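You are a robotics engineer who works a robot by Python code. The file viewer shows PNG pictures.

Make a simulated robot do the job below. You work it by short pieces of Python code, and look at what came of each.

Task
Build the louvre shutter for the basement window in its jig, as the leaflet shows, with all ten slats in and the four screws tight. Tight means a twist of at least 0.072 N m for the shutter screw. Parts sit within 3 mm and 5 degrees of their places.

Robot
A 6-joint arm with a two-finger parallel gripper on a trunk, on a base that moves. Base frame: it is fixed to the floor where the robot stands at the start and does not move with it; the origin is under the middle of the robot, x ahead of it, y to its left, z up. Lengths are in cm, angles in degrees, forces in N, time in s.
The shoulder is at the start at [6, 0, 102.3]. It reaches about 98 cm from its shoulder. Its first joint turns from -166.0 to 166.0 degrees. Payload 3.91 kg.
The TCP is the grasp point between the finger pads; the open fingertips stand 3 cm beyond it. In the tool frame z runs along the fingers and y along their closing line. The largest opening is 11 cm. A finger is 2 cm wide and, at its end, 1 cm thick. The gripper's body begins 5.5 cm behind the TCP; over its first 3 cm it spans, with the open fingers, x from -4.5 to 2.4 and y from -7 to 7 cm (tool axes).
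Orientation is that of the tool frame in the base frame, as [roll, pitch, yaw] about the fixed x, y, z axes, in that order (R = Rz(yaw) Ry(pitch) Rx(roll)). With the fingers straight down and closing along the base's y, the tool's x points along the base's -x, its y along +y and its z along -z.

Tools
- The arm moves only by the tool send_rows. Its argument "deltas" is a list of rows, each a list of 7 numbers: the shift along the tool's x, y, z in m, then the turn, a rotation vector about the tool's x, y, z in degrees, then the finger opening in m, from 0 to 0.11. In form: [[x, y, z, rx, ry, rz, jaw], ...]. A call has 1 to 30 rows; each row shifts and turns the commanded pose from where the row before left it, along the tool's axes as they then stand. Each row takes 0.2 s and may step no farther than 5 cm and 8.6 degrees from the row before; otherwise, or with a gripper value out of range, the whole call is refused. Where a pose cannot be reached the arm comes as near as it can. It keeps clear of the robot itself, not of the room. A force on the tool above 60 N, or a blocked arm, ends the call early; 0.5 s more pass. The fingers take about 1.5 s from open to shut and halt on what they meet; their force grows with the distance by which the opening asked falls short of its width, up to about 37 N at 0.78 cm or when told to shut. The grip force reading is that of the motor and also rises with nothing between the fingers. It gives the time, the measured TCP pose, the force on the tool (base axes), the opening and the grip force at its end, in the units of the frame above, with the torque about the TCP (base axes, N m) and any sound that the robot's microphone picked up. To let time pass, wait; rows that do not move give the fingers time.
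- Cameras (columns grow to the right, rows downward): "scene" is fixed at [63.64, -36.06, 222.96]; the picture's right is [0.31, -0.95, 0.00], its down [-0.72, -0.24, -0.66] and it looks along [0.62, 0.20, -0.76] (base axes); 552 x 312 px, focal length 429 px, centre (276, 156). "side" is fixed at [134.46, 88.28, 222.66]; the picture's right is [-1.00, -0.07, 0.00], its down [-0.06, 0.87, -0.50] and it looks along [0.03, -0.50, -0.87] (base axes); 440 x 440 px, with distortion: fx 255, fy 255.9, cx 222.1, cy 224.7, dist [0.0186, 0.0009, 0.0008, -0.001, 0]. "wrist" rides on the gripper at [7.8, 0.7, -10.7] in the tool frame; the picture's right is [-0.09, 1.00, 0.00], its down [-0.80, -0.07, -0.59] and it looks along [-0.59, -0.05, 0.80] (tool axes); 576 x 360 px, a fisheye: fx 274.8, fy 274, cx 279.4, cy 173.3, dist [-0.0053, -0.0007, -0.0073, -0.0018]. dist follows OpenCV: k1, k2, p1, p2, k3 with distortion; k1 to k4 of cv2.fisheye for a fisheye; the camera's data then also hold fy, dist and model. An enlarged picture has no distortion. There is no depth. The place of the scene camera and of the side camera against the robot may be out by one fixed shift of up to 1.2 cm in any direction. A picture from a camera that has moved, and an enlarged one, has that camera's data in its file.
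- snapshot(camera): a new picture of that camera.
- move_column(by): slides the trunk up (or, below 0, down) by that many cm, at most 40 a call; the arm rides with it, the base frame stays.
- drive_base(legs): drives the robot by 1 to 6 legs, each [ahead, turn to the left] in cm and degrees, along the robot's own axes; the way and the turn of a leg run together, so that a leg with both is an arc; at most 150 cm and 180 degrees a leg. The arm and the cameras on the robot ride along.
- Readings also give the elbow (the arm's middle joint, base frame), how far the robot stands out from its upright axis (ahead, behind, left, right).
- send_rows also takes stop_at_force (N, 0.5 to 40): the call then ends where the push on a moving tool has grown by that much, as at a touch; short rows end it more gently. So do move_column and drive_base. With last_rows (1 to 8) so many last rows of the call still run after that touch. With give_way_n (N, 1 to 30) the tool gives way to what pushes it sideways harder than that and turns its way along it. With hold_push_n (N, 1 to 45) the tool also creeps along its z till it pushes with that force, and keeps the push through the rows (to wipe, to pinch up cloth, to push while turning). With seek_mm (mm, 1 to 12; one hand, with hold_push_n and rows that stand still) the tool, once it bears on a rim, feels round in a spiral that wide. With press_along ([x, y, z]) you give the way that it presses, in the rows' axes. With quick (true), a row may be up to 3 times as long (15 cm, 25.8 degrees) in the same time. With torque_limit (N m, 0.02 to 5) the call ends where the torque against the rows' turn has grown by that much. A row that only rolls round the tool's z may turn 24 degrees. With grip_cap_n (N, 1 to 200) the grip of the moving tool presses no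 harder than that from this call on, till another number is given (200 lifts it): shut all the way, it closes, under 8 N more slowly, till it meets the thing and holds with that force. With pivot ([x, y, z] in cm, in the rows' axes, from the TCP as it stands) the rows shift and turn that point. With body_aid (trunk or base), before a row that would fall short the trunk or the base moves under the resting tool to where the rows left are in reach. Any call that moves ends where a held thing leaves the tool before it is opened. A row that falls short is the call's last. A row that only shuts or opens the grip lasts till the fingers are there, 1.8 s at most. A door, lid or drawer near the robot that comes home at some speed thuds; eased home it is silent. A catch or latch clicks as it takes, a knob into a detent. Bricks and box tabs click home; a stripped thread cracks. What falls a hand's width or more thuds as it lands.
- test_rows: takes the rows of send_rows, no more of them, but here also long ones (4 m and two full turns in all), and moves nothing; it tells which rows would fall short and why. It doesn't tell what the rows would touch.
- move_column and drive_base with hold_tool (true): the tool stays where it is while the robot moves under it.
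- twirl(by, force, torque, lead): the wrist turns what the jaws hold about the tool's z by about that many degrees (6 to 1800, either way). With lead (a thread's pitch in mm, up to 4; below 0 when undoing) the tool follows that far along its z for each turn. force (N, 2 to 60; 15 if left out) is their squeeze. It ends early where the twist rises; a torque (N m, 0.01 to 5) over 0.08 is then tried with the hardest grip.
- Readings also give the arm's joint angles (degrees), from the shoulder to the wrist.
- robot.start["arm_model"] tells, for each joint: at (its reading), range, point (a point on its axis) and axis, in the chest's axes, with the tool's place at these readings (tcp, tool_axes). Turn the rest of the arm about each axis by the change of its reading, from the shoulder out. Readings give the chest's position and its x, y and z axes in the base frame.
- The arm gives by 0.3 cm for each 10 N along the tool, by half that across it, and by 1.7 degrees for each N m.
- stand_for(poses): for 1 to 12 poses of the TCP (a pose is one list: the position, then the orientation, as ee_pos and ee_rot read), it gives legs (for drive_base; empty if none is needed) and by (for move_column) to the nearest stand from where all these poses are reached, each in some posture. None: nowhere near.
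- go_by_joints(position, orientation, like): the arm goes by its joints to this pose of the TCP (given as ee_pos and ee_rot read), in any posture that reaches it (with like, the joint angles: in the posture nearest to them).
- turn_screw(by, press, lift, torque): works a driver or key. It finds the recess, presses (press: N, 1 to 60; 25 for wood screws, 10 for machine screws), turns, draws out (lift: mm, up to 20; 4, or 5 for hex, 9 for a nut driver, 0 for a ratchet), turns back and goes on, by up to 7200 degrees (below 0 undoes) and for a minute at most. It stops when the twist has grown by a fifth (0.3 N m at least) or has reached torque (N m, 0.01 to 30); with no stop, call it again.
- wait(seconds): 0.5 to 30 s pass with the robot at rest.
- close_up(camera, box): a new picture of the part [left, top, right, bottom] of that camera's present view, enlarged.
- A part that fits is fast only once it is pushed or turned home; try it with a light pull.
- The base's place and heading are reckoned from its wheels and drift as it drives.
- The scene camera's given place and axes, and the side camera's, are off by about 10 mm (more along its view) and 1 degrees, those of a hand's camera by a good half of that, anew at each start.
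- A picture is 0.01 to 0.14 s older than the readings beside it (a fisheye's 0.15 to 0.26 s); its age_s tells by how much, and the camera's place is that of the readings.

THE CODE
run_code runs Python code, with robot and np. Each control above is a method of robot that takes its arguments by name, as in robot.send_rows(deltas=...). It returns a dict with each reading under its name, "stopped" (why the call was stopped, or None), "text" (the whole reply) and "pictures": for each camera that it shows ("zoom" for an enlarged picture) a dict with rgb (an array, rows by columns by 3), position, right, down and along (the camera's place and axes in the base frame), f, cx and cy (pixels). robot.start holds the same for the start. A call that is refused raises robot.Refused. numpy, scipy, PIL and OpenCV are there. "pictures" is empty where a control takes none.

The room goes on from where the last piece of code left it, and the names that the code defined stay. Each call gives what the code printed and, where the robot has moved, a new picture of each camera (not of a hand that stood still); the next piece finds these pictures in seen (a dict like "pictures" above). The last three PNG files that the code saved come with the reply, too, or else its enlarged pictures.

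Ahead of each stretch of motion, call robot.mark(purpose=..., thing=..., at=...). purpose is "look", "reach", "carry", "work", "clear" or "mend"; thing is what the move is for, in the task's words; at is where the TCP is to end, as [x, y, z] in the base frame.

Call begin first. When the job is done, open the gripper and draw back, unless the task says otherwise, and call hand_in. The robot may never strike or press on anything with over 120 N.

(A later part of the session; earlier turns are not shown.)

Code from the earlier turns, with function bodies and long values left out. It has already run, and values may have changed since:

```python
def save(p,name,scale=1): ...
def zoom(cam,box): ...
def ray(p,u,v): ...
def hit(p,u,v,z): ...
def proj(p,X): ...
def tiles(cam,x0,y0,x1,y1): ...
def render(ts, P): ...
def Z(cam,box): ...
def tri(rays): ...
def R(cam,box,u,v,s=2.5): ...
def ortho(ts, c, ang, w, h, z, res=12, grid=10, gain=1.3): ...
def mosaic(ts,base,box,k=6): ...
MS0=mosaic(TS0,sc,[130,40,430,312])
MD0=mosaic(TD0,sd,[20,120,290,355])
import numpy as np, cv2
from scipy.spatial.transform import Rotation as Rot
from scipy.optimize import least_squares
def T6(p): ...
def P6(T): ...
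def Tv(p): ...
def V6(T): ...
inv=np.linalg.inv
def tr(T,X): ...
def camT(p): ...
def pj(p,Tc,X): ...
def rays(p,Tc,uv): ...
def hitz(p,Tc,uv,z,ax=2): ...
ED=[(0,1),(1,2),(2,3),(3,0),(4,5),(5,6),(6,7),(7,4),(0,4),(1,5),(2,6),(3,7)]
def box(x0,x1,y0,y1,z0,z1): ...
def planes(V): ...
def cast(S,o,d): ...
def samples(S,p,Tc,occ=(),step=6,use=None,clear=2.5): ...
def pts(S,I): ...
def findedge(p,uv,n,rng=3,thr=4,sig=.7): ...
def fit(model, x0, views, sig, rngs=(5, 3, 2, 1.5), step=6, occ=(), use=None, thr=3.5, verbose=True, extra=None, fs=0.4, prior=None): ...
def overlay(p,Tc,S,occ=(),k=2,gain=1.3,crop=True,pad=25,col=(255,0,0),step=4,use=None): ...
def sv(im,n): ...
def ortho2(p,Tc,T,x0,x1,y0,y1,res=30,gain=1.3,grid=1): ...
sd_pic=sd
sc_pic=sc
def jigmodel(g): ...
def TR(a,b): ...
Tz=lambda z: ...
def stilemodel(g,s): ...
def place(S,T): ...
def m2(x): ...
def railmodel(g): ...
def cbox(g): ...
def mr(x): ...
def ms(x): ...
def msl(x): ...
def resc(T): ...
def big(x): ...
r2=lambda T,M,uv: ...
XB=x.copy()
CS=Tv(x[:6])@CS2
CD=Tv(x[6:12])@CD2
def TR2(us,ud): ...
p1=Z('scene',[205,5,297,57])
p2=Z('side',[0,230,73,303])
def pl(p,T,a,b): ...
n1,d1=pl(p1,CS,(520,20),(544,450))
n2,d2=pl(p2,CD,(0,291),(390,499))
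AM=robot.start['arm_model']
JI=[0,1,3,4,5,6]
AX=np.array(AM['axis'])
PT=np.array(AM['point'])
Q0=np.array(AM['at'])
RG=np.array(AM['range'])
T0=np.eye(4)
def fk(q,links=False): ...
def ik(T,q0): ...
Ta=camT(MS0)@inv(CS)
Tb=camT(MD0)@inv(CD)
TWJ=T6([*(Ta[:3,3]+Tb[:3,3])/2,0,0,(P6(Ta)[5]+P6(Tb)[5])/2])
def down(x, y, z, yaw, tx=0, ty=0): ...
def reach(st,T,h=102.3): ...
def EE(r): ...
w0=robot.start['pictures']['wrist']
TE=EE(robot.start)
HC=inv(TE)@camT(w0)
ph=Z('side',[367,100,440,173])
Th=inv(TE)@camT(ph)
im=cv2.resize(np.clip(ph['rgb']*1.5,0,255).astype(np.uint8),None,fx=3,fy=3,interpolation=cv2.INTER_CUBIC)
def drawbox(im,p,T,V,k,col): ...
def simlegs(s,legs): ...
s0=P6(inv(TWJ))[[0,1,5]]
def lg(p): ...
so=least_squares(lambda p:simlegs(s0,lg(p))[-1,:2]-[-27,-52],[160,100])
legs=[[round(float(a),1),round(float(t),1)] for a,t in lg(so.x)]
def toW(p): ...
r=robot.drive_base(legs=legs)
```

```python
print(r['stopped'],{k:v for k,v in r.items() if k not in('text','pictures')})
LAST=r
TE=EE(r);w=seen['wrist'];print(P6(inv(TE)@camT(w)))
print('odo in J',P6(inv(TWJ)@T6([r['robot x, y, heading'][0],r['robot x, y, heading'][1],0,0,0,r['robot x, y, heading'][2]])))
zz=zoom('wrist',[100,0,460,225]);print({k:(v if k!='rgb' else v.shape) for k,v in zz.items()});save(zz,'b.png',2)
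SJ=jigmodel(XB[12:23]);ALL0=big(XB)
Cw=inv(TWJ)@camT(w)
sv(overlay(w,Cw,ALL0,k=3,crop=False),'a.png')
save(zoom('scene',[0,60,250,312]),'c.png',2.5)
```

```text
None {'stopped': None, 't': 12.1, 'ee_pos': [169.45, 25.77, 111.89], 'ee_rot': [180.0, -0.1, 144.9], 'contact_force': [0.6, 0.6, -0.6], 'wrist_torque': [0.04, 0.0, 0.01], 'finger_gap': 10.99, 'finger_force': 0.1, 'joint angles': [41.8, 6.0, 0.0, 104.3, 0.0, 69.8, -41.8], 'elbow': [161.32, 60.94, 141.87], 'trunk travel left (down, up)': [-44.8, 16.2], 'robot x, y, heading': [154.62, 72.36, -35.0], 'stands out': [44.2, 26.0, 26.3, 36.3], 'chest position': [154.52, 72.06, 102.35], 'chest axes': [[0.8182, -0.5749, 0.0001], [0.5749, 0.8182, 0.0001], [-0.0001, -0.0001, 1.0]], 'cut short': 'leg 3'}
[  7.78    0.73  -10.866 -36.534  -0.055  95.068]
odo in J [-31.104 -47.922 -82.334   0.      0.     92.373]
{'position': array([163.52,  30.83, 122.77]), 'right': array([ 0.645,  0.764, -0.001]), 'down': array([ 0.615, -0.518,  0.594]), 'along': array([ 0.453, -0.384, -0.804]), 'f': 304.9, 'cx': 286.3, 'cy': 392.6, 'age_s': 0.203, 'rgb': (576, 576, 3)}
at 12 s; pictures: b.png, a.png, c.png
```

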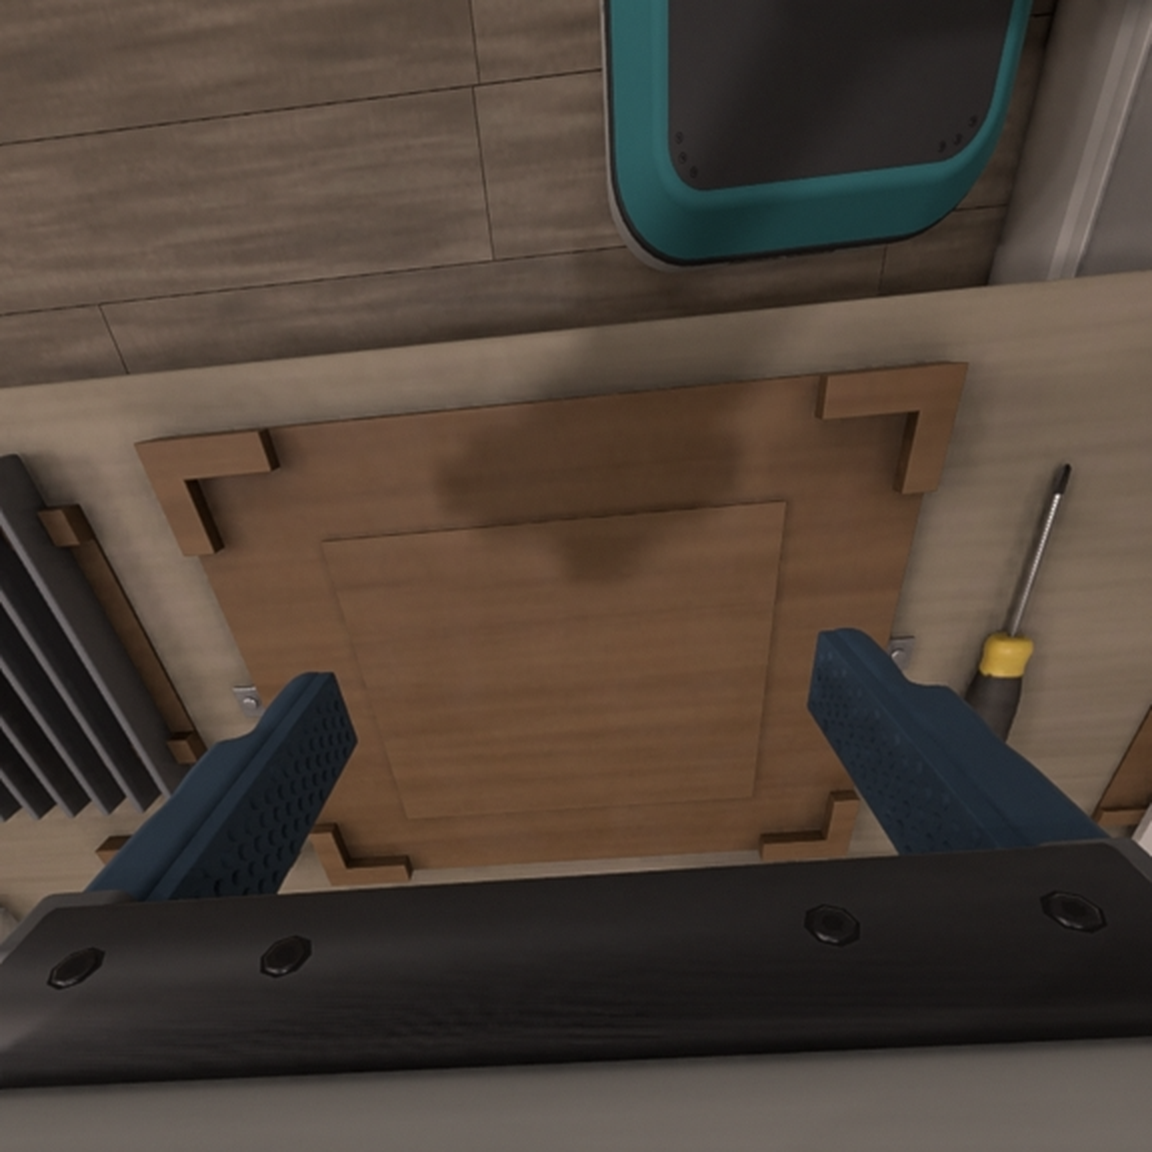

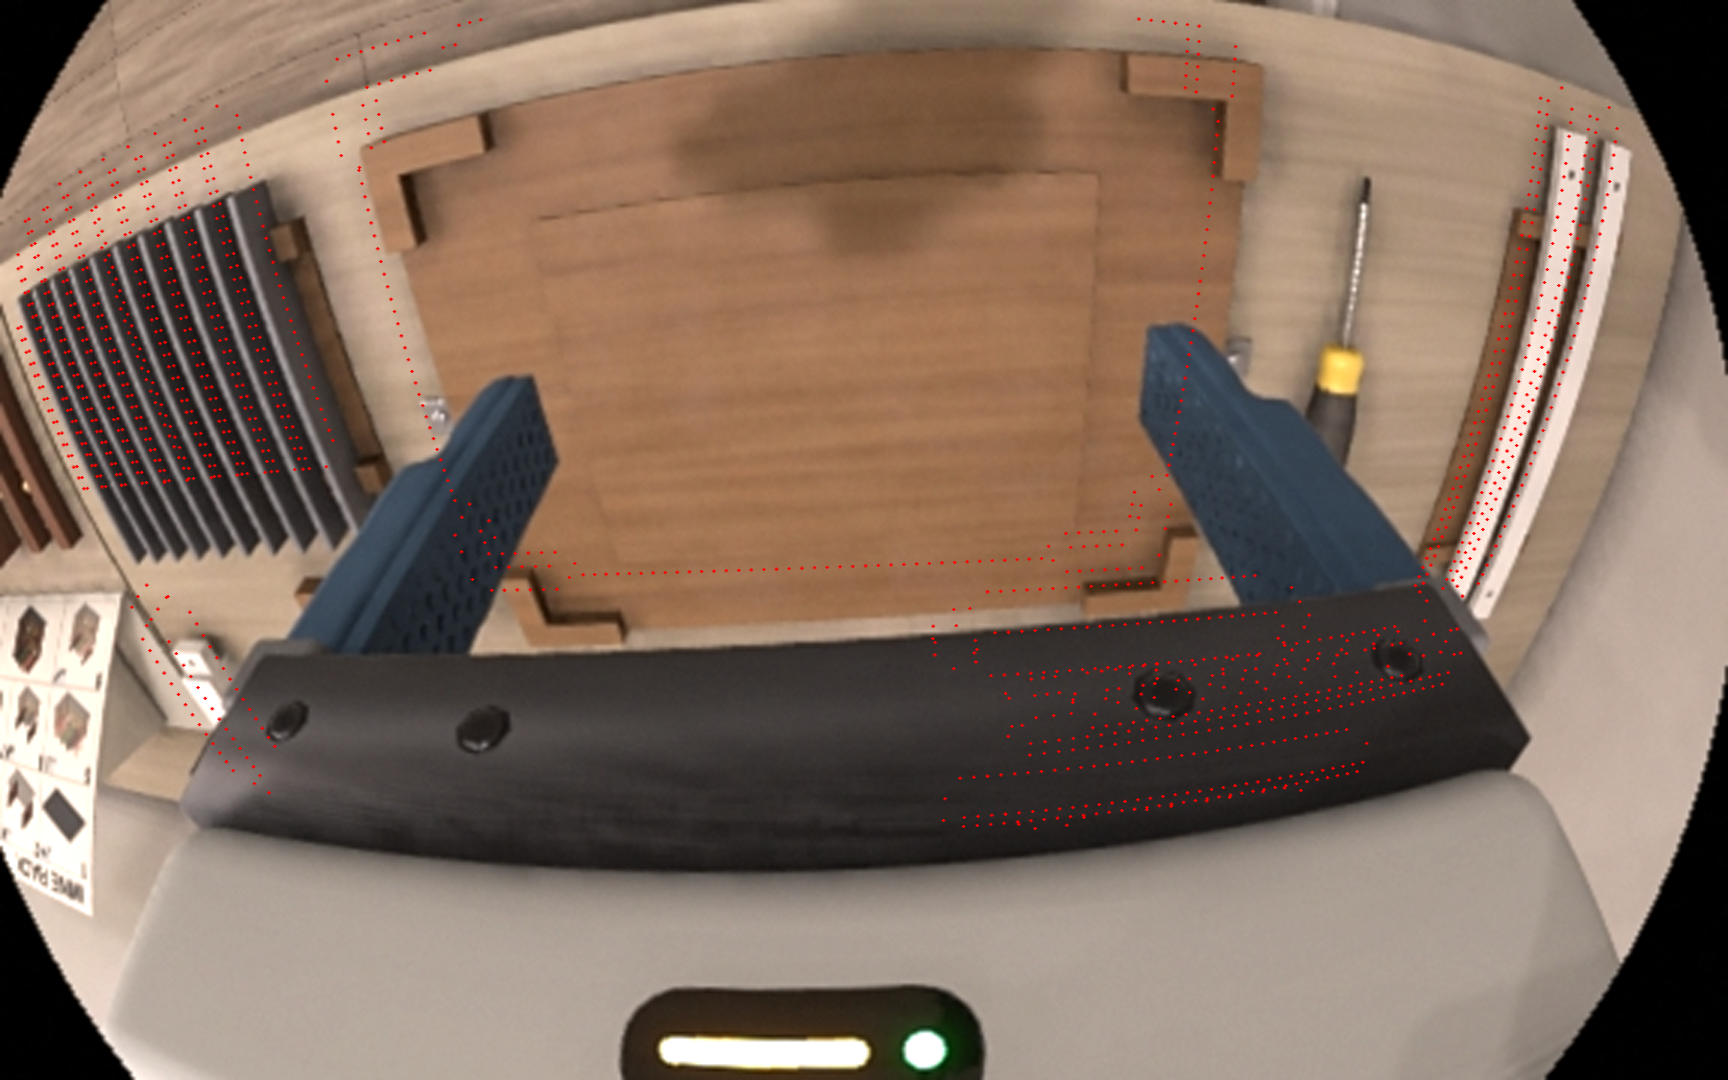

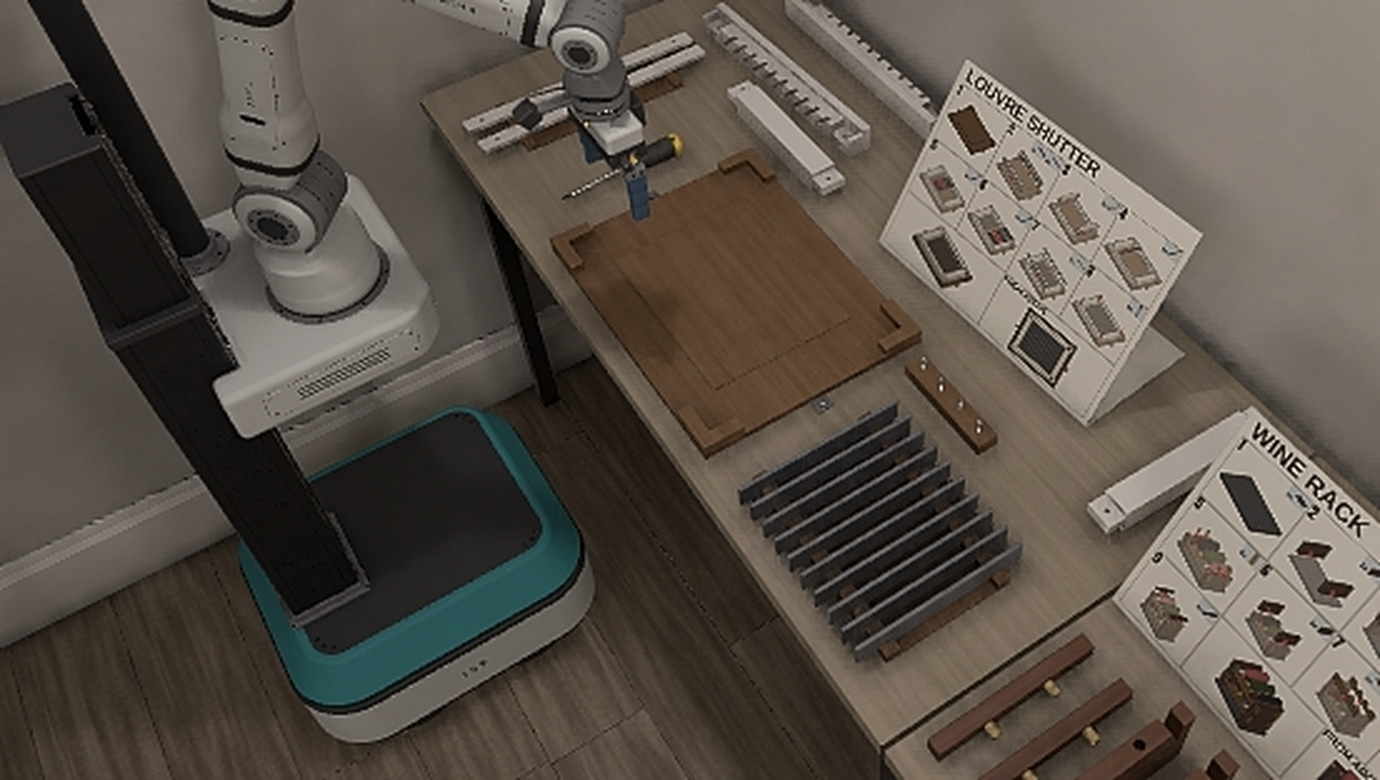

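```python
P3=np.array([[22,-17,2.48],[-22,-17,2.48],[22,17,2.48],[20.05,-15.07,2.48],[-20.05,-15.07,2.48],[-20.05,15.07,2.48],[20.05,15.07,2.48]])
U=np.array([(136,443),(968,363),(331,884),(184,480),(920,410),(826,843),(346,869)])/2
Cw0=inv(TWJ)@camT(zz)
so=least_squares(lambda d:(pj(zz,Tv(d)@Cw0,P3)-U).ravel(),np.zeros(6));print(so.x,np.abs(so.fun).max())
Cw1=Tv(so.x)@Cw0
HC=np.eye(4);HC[:3,:3]=Rot.from_euler('xyz',[-36.5,-.07,95.15],degrees=True).as_matrix();HC[:3,3]=[7.8,.7,-10.7]
def handsolids(gap):
    g=gap/2
    return [box(-1.1,1.1,g,g+1.15,-.5,3.1),box(-1.1,1.1,-g-1.15,-g,-.5,3.1),box(-1.25,1.25,g,g+1.7,-5.5,.3),box(-1.25,1.25,-g-1.7,-g,-5.5,.3),box(-2.5,2.5,-6.3,6.3,-11,-5.3)]
def wtiles(boxes=([40,0,240,200],[180,0,380,200],[320,0,520,200])):
    return [zoom('wrist',b) for b in boxes]
WT=wtiles();print([(t['f'],t['cx'],t['cy']) for t in WT])
def fitcam(tl,C0,S,occ=(),rngs=(8,5,3,2),sig=(1,1,1,1,1,1),use=None,step=8,verbose=True):
    c=C0[:3,3]+C0[:3,2]*0
    x,s=fit(lambda x:S,np.zeros(6),[(t,lambda x:C0@Tv(x)) for t in tl],sig,rngs=rngs,occ=occ,step=step,thr=2,use=use,verbose=verbose,fs=.6)
    return C0@Tv(x),x,s
occ=place(handsolids(11),Cw1@inv(HC))
Cw2,x,s=fitcam(WT,Cw1,ALL0,occ);print(x,s,P6(Cw2))
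TJE=Cw2@inv(HC);print('tool in J',P6(TJE))
TWJn=TE@inv(TJE);print(P6(TWJn))
sv(np.hstack([overlay(t,Cw2,ALL0,occ,k=1,crop=False) for t in WT]),'a.png')
print('robot in J',P6(inv(TWJn)@T6([*r['robot x, y, heading'][:2],0,0,0,r['robot x, y, heading'][2]])))
```

```text
[ 1.791 -4.269 -0.419 -0.385 -0.742 -1.978] 0.5680544174898614
[(394.6, 633.0, 490.9), (641.8, 285.9, 505.4), (390.5, -58.4, 490.3)]
  (samples, inliers, med): [(773, 738, 0.12), (42, 38, 0.31), (388, 364, 0.09)]
[-0.533 -0.162  0.006 -0.252  0.552  0.37 ] [0.008 0.01  0.004 0.011 0.007 0.008] [ -2.246 -19.669  39.977 143.649   0.165 175.258]
tool in J [  -1.587  -11.893   29.257 -179.919   -0.157  -89.593]
[ 178.258   17.588   82.643    0.056    0.082 -125.508]
robot in J [-30.74  -51.136 -82.637  -0.081   0.057  90.508]
at 12 s; pictures: a.png
```

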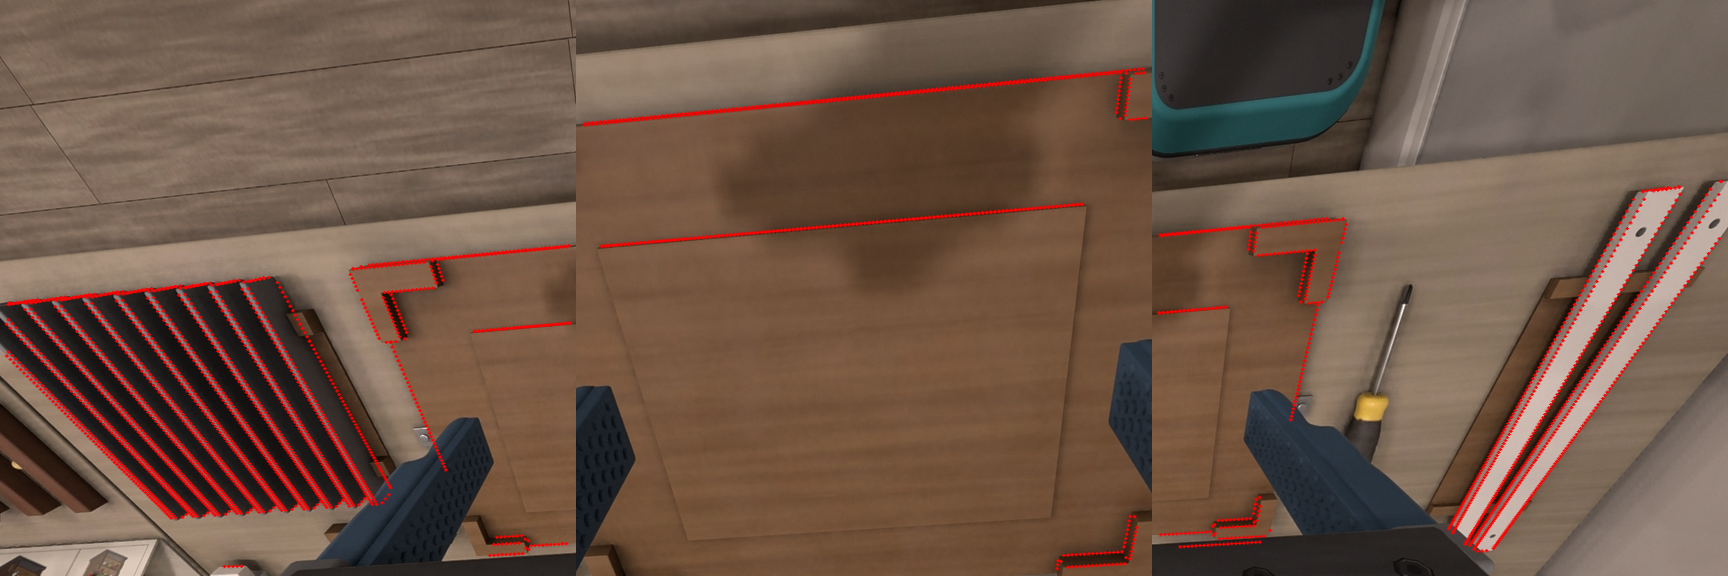

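```python
def zat(cam,XJ,T=None):
    base,Tc,(w,h),(W,H)=(sc_pic,CS,(92,52),(552,312)) if cam=='scene' else (sd_pic,CD,(73,73),(440,440))
    q=dict(f=base['f'],cx=base['cx'],cy=base['cy']);uv=pj(q,Tc,np.array(XJ,float))
    if cam=='side':
        d=(uv-[q['cx'],q['cy']])/q['f'];uv=np.array([q['cx'],q['cy']])+d*q['f']*(1+.0186*(d@d))
    x=float(np.clip(round(uv[0]-w/2),0,W-w));y=float(np.clip(round(uv[1]-h/2),0,H-h))
    return zoom(cam,[x,y,x+w,y+h])
def wire(p,Tc,S,k=3,gain=1.5,col=(255,0,0),crop=None):
    im=cv2.resize(np.clip(p['rgb'].astype(np.float32)*gain,0,255).astype(np.uint8),None,fx=k,fy=k,interpolation=cv2.INTER_CUBIC)
    for V in S:
        uv=(pj(p,Tc,V)*k-.5)*16
        for a,b in ED: cv2.line(im,tuple(uv[a].astype(int).tolist()),tuple(uv[b].astype(int).tolist()),col,1,cv2.LINE_AA,4)
    if crop is not None: im=im[int(crop[1]*k):int(crop[3]*k),int(crop[0]*k):int(crop[2]*k)]
    return im
tips=lambda g:[box(-1,1,g/2,g/2+1,0,3),box(-1,1,-g/2-1,-g/2,0,3)]
H1=zat('scene',tr(TJE,[0,0,-4]));H2=zat('side',tr(TJE,[0,0,-4]))
sv(wire(H1,CS,place(tips(11),TJE)),'a.png');sv(wire(H2,CD,place(tips(11),TJE)),'b.png')
FL=zoom('wrist',[95,105,215,225]);FR=zoom('wrist',[365,95,485,215])
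sv(np.hstack([wire(FL,HC,tips(11),1.5,2),wire(FR,HC,tips(11),1.5,2)]),'c.png')
```

```text
at 12 s; pictures: a.png, b.png, c.png
```

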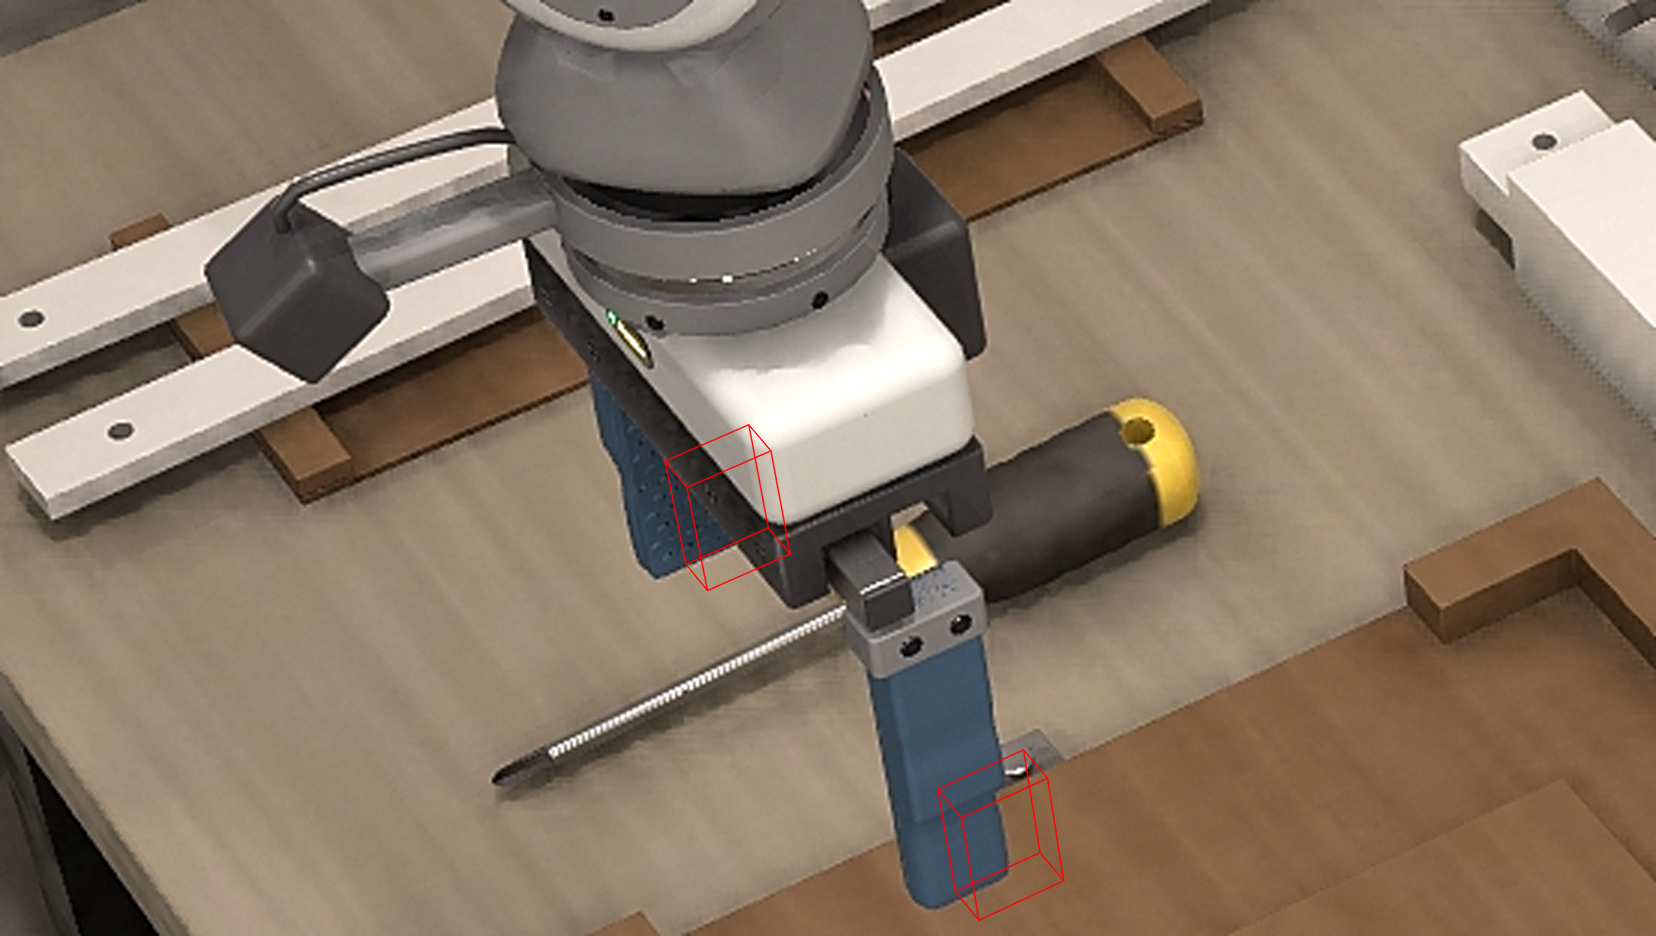

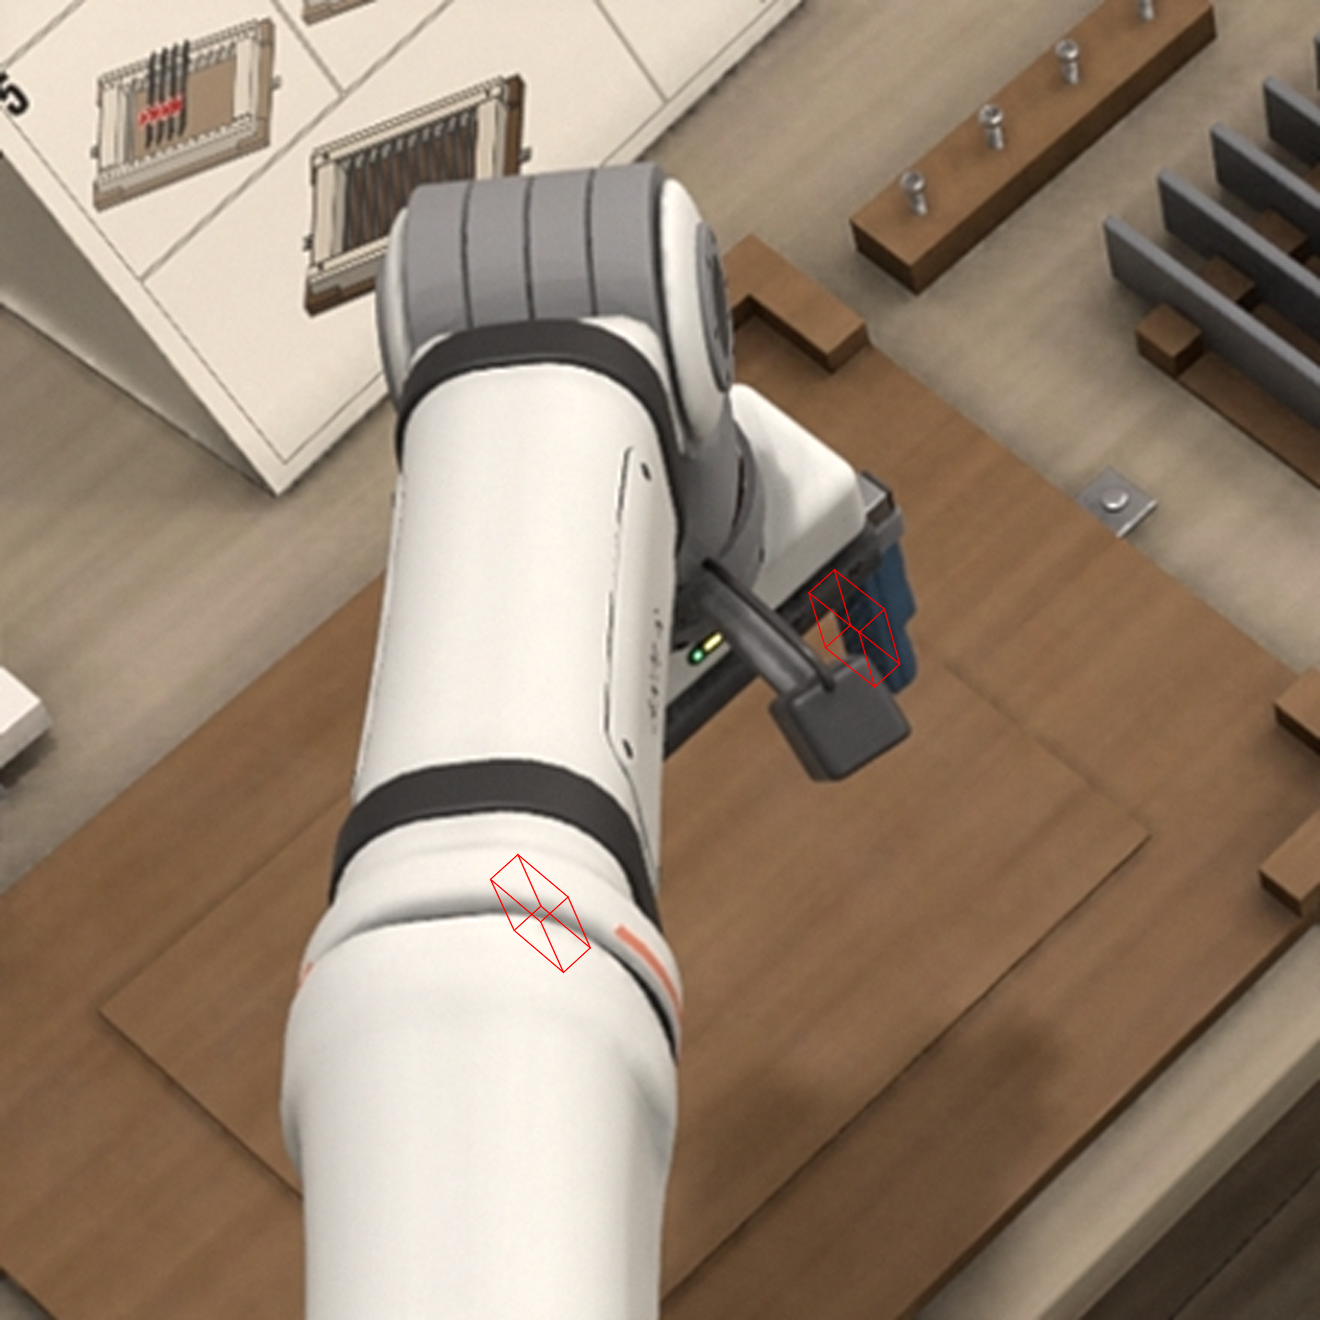

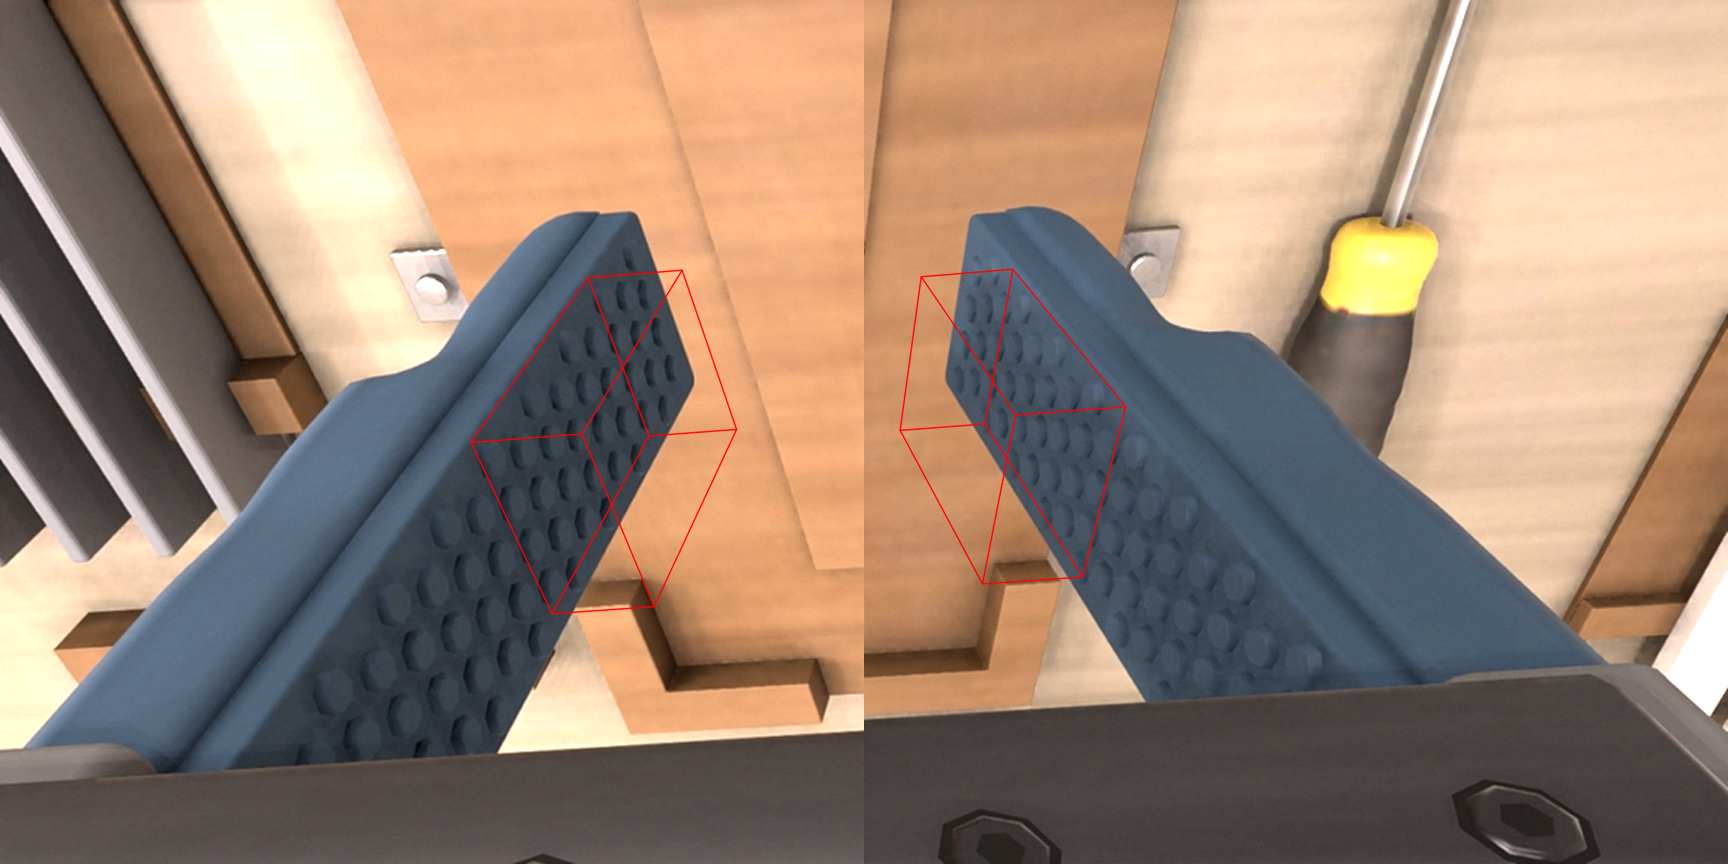

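```python
HC0=HC.copy()
def lineres(p,T,A_,B_,uv):
    a,b=pj(p,T,np.array([A_,B_]));t=(b-a)/np.linalg.norm(b-a);return t[0]*(uv[1]-a[1])-t[1]*(uv[0]-a[0])
def rf(x):
    H=Tv(x[:6]*[0,0,0,1,1,1])@HC0;H[:3,3]=HC0[:3,3]+x[:3];hw,g=x[6:8];r_=[]
    r_+=list(pj(FL,H,[hw,-g,3])-np.array([636,211])/1.5)+list(pj(FL,H,[-hw,-g,3])-np.array([696,380])/1.5)
    r_+=list(pj(FR,H,[hw,g,3])-np.array([106,213])/1.5)+list(pj(FR,H,[-hw,g,3])-np.array([80,380])/1.5)
    r_+=[lineres(FL,H,[hw,-g,3],[hw,-g,-3],np.array([230,768])/1.5)*.3,lineres(FL,H,[-hw,-g,3],[-hw,-g,-3],np.array([497,752])/1.5),lineres(FR,H,[hw,g,3],[hw,g,-3],np.array([481,685])/1.5)*.3,lineres(FR,H,[-hw,g,3],[-hw,g,-3],np.array([286,700])/1.5)]
    r_=[v/1.5 for v in r_]
    E=Cw2@inv(H)
    r_+=list((pj(H1,CS,tr(E,[hw,g,3]))-np.array([657,579])/3)/.5)+list((pj(H2,CD,tr(E,[hw,-g,3]))-np.array([896,693])/3)/.7)
    zax=E[:3,2]-(TE[:3,2]@T6([0,0,0,0,0,-125.5])[:3,:3]);r_+=list(np.degrees(zax[:2])/.1)+[(g-5.5)/.05,x[5]/.7]
    return np.array(r_)
so=least_squares(rf,np.r_[np.zeros(6),1,5.5]);print(so.x,so.fun.round(1))
x=so.x;HC=Tv(x[:6]*[0,0,0,1,1,1])@HC0;HC[:3,3]=HC0[:3,3]+x[:3];print(P6(HC))
TJE=Cw2@inv(HC);print(P6(TJE));TWJn=TE@inv(TJE);print(P6(TWJn))
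print('robot in J',P6(inv(TWJn)@T6([*r['robot x, y, heading'][:2],0,0,0,r['robot x, y, heading'][2]])),P6(inv(TWJn)@T6([*r['chest position'],0,0,-35.09])))
body=[box(-2.4,2.4,-5.5,5.5,-10.5,-5.5)]
sv(wire(H1,CS,place(tips(11)+body,TJE)),'a.png')
sv(np.hstack([wire(FL,HC,tips(11),1.5,2),wire(FR,HC,tips(11),1.5,2)]),'c.png')
Tch=inv(TWJn)@T6([*r['chest position'],0,0,-35.09])
H3=zoom('scene',[30,110,180,230])
sv(wire(H3,CS,place([box(-17,15,-15,15,-26,-16)],Tch),2.5),'b.png')
```

```text
[-1.094 -0.097  0.747  0.071  0.079  0.041  0.951  5.53 ] [-0.2  0.3 -0.4  0.   0.3  0.6  0.5 -0.8  0.7 -0.2  1.4 -1.3 -0.6  0.5 -0.9  1.4  0.1  0.2  0.6  0.1]
[  6.706   0.603  -9.953 -36.427  -0.148  95.191]
[  -1.694  -12.972   30.015 -179.99    -0.078  -89.551]
[ 179.013   16.861   81.87    -0.022    0.01  -125.549]
robot in J [-30.958 -52.081 -81.896  -0.01   -0.022  90.549] [-30.674 -52.028  20.455  -0.01   -0.022  90.459]
at 12 s; pictures: a.png, c.png, b.png
```

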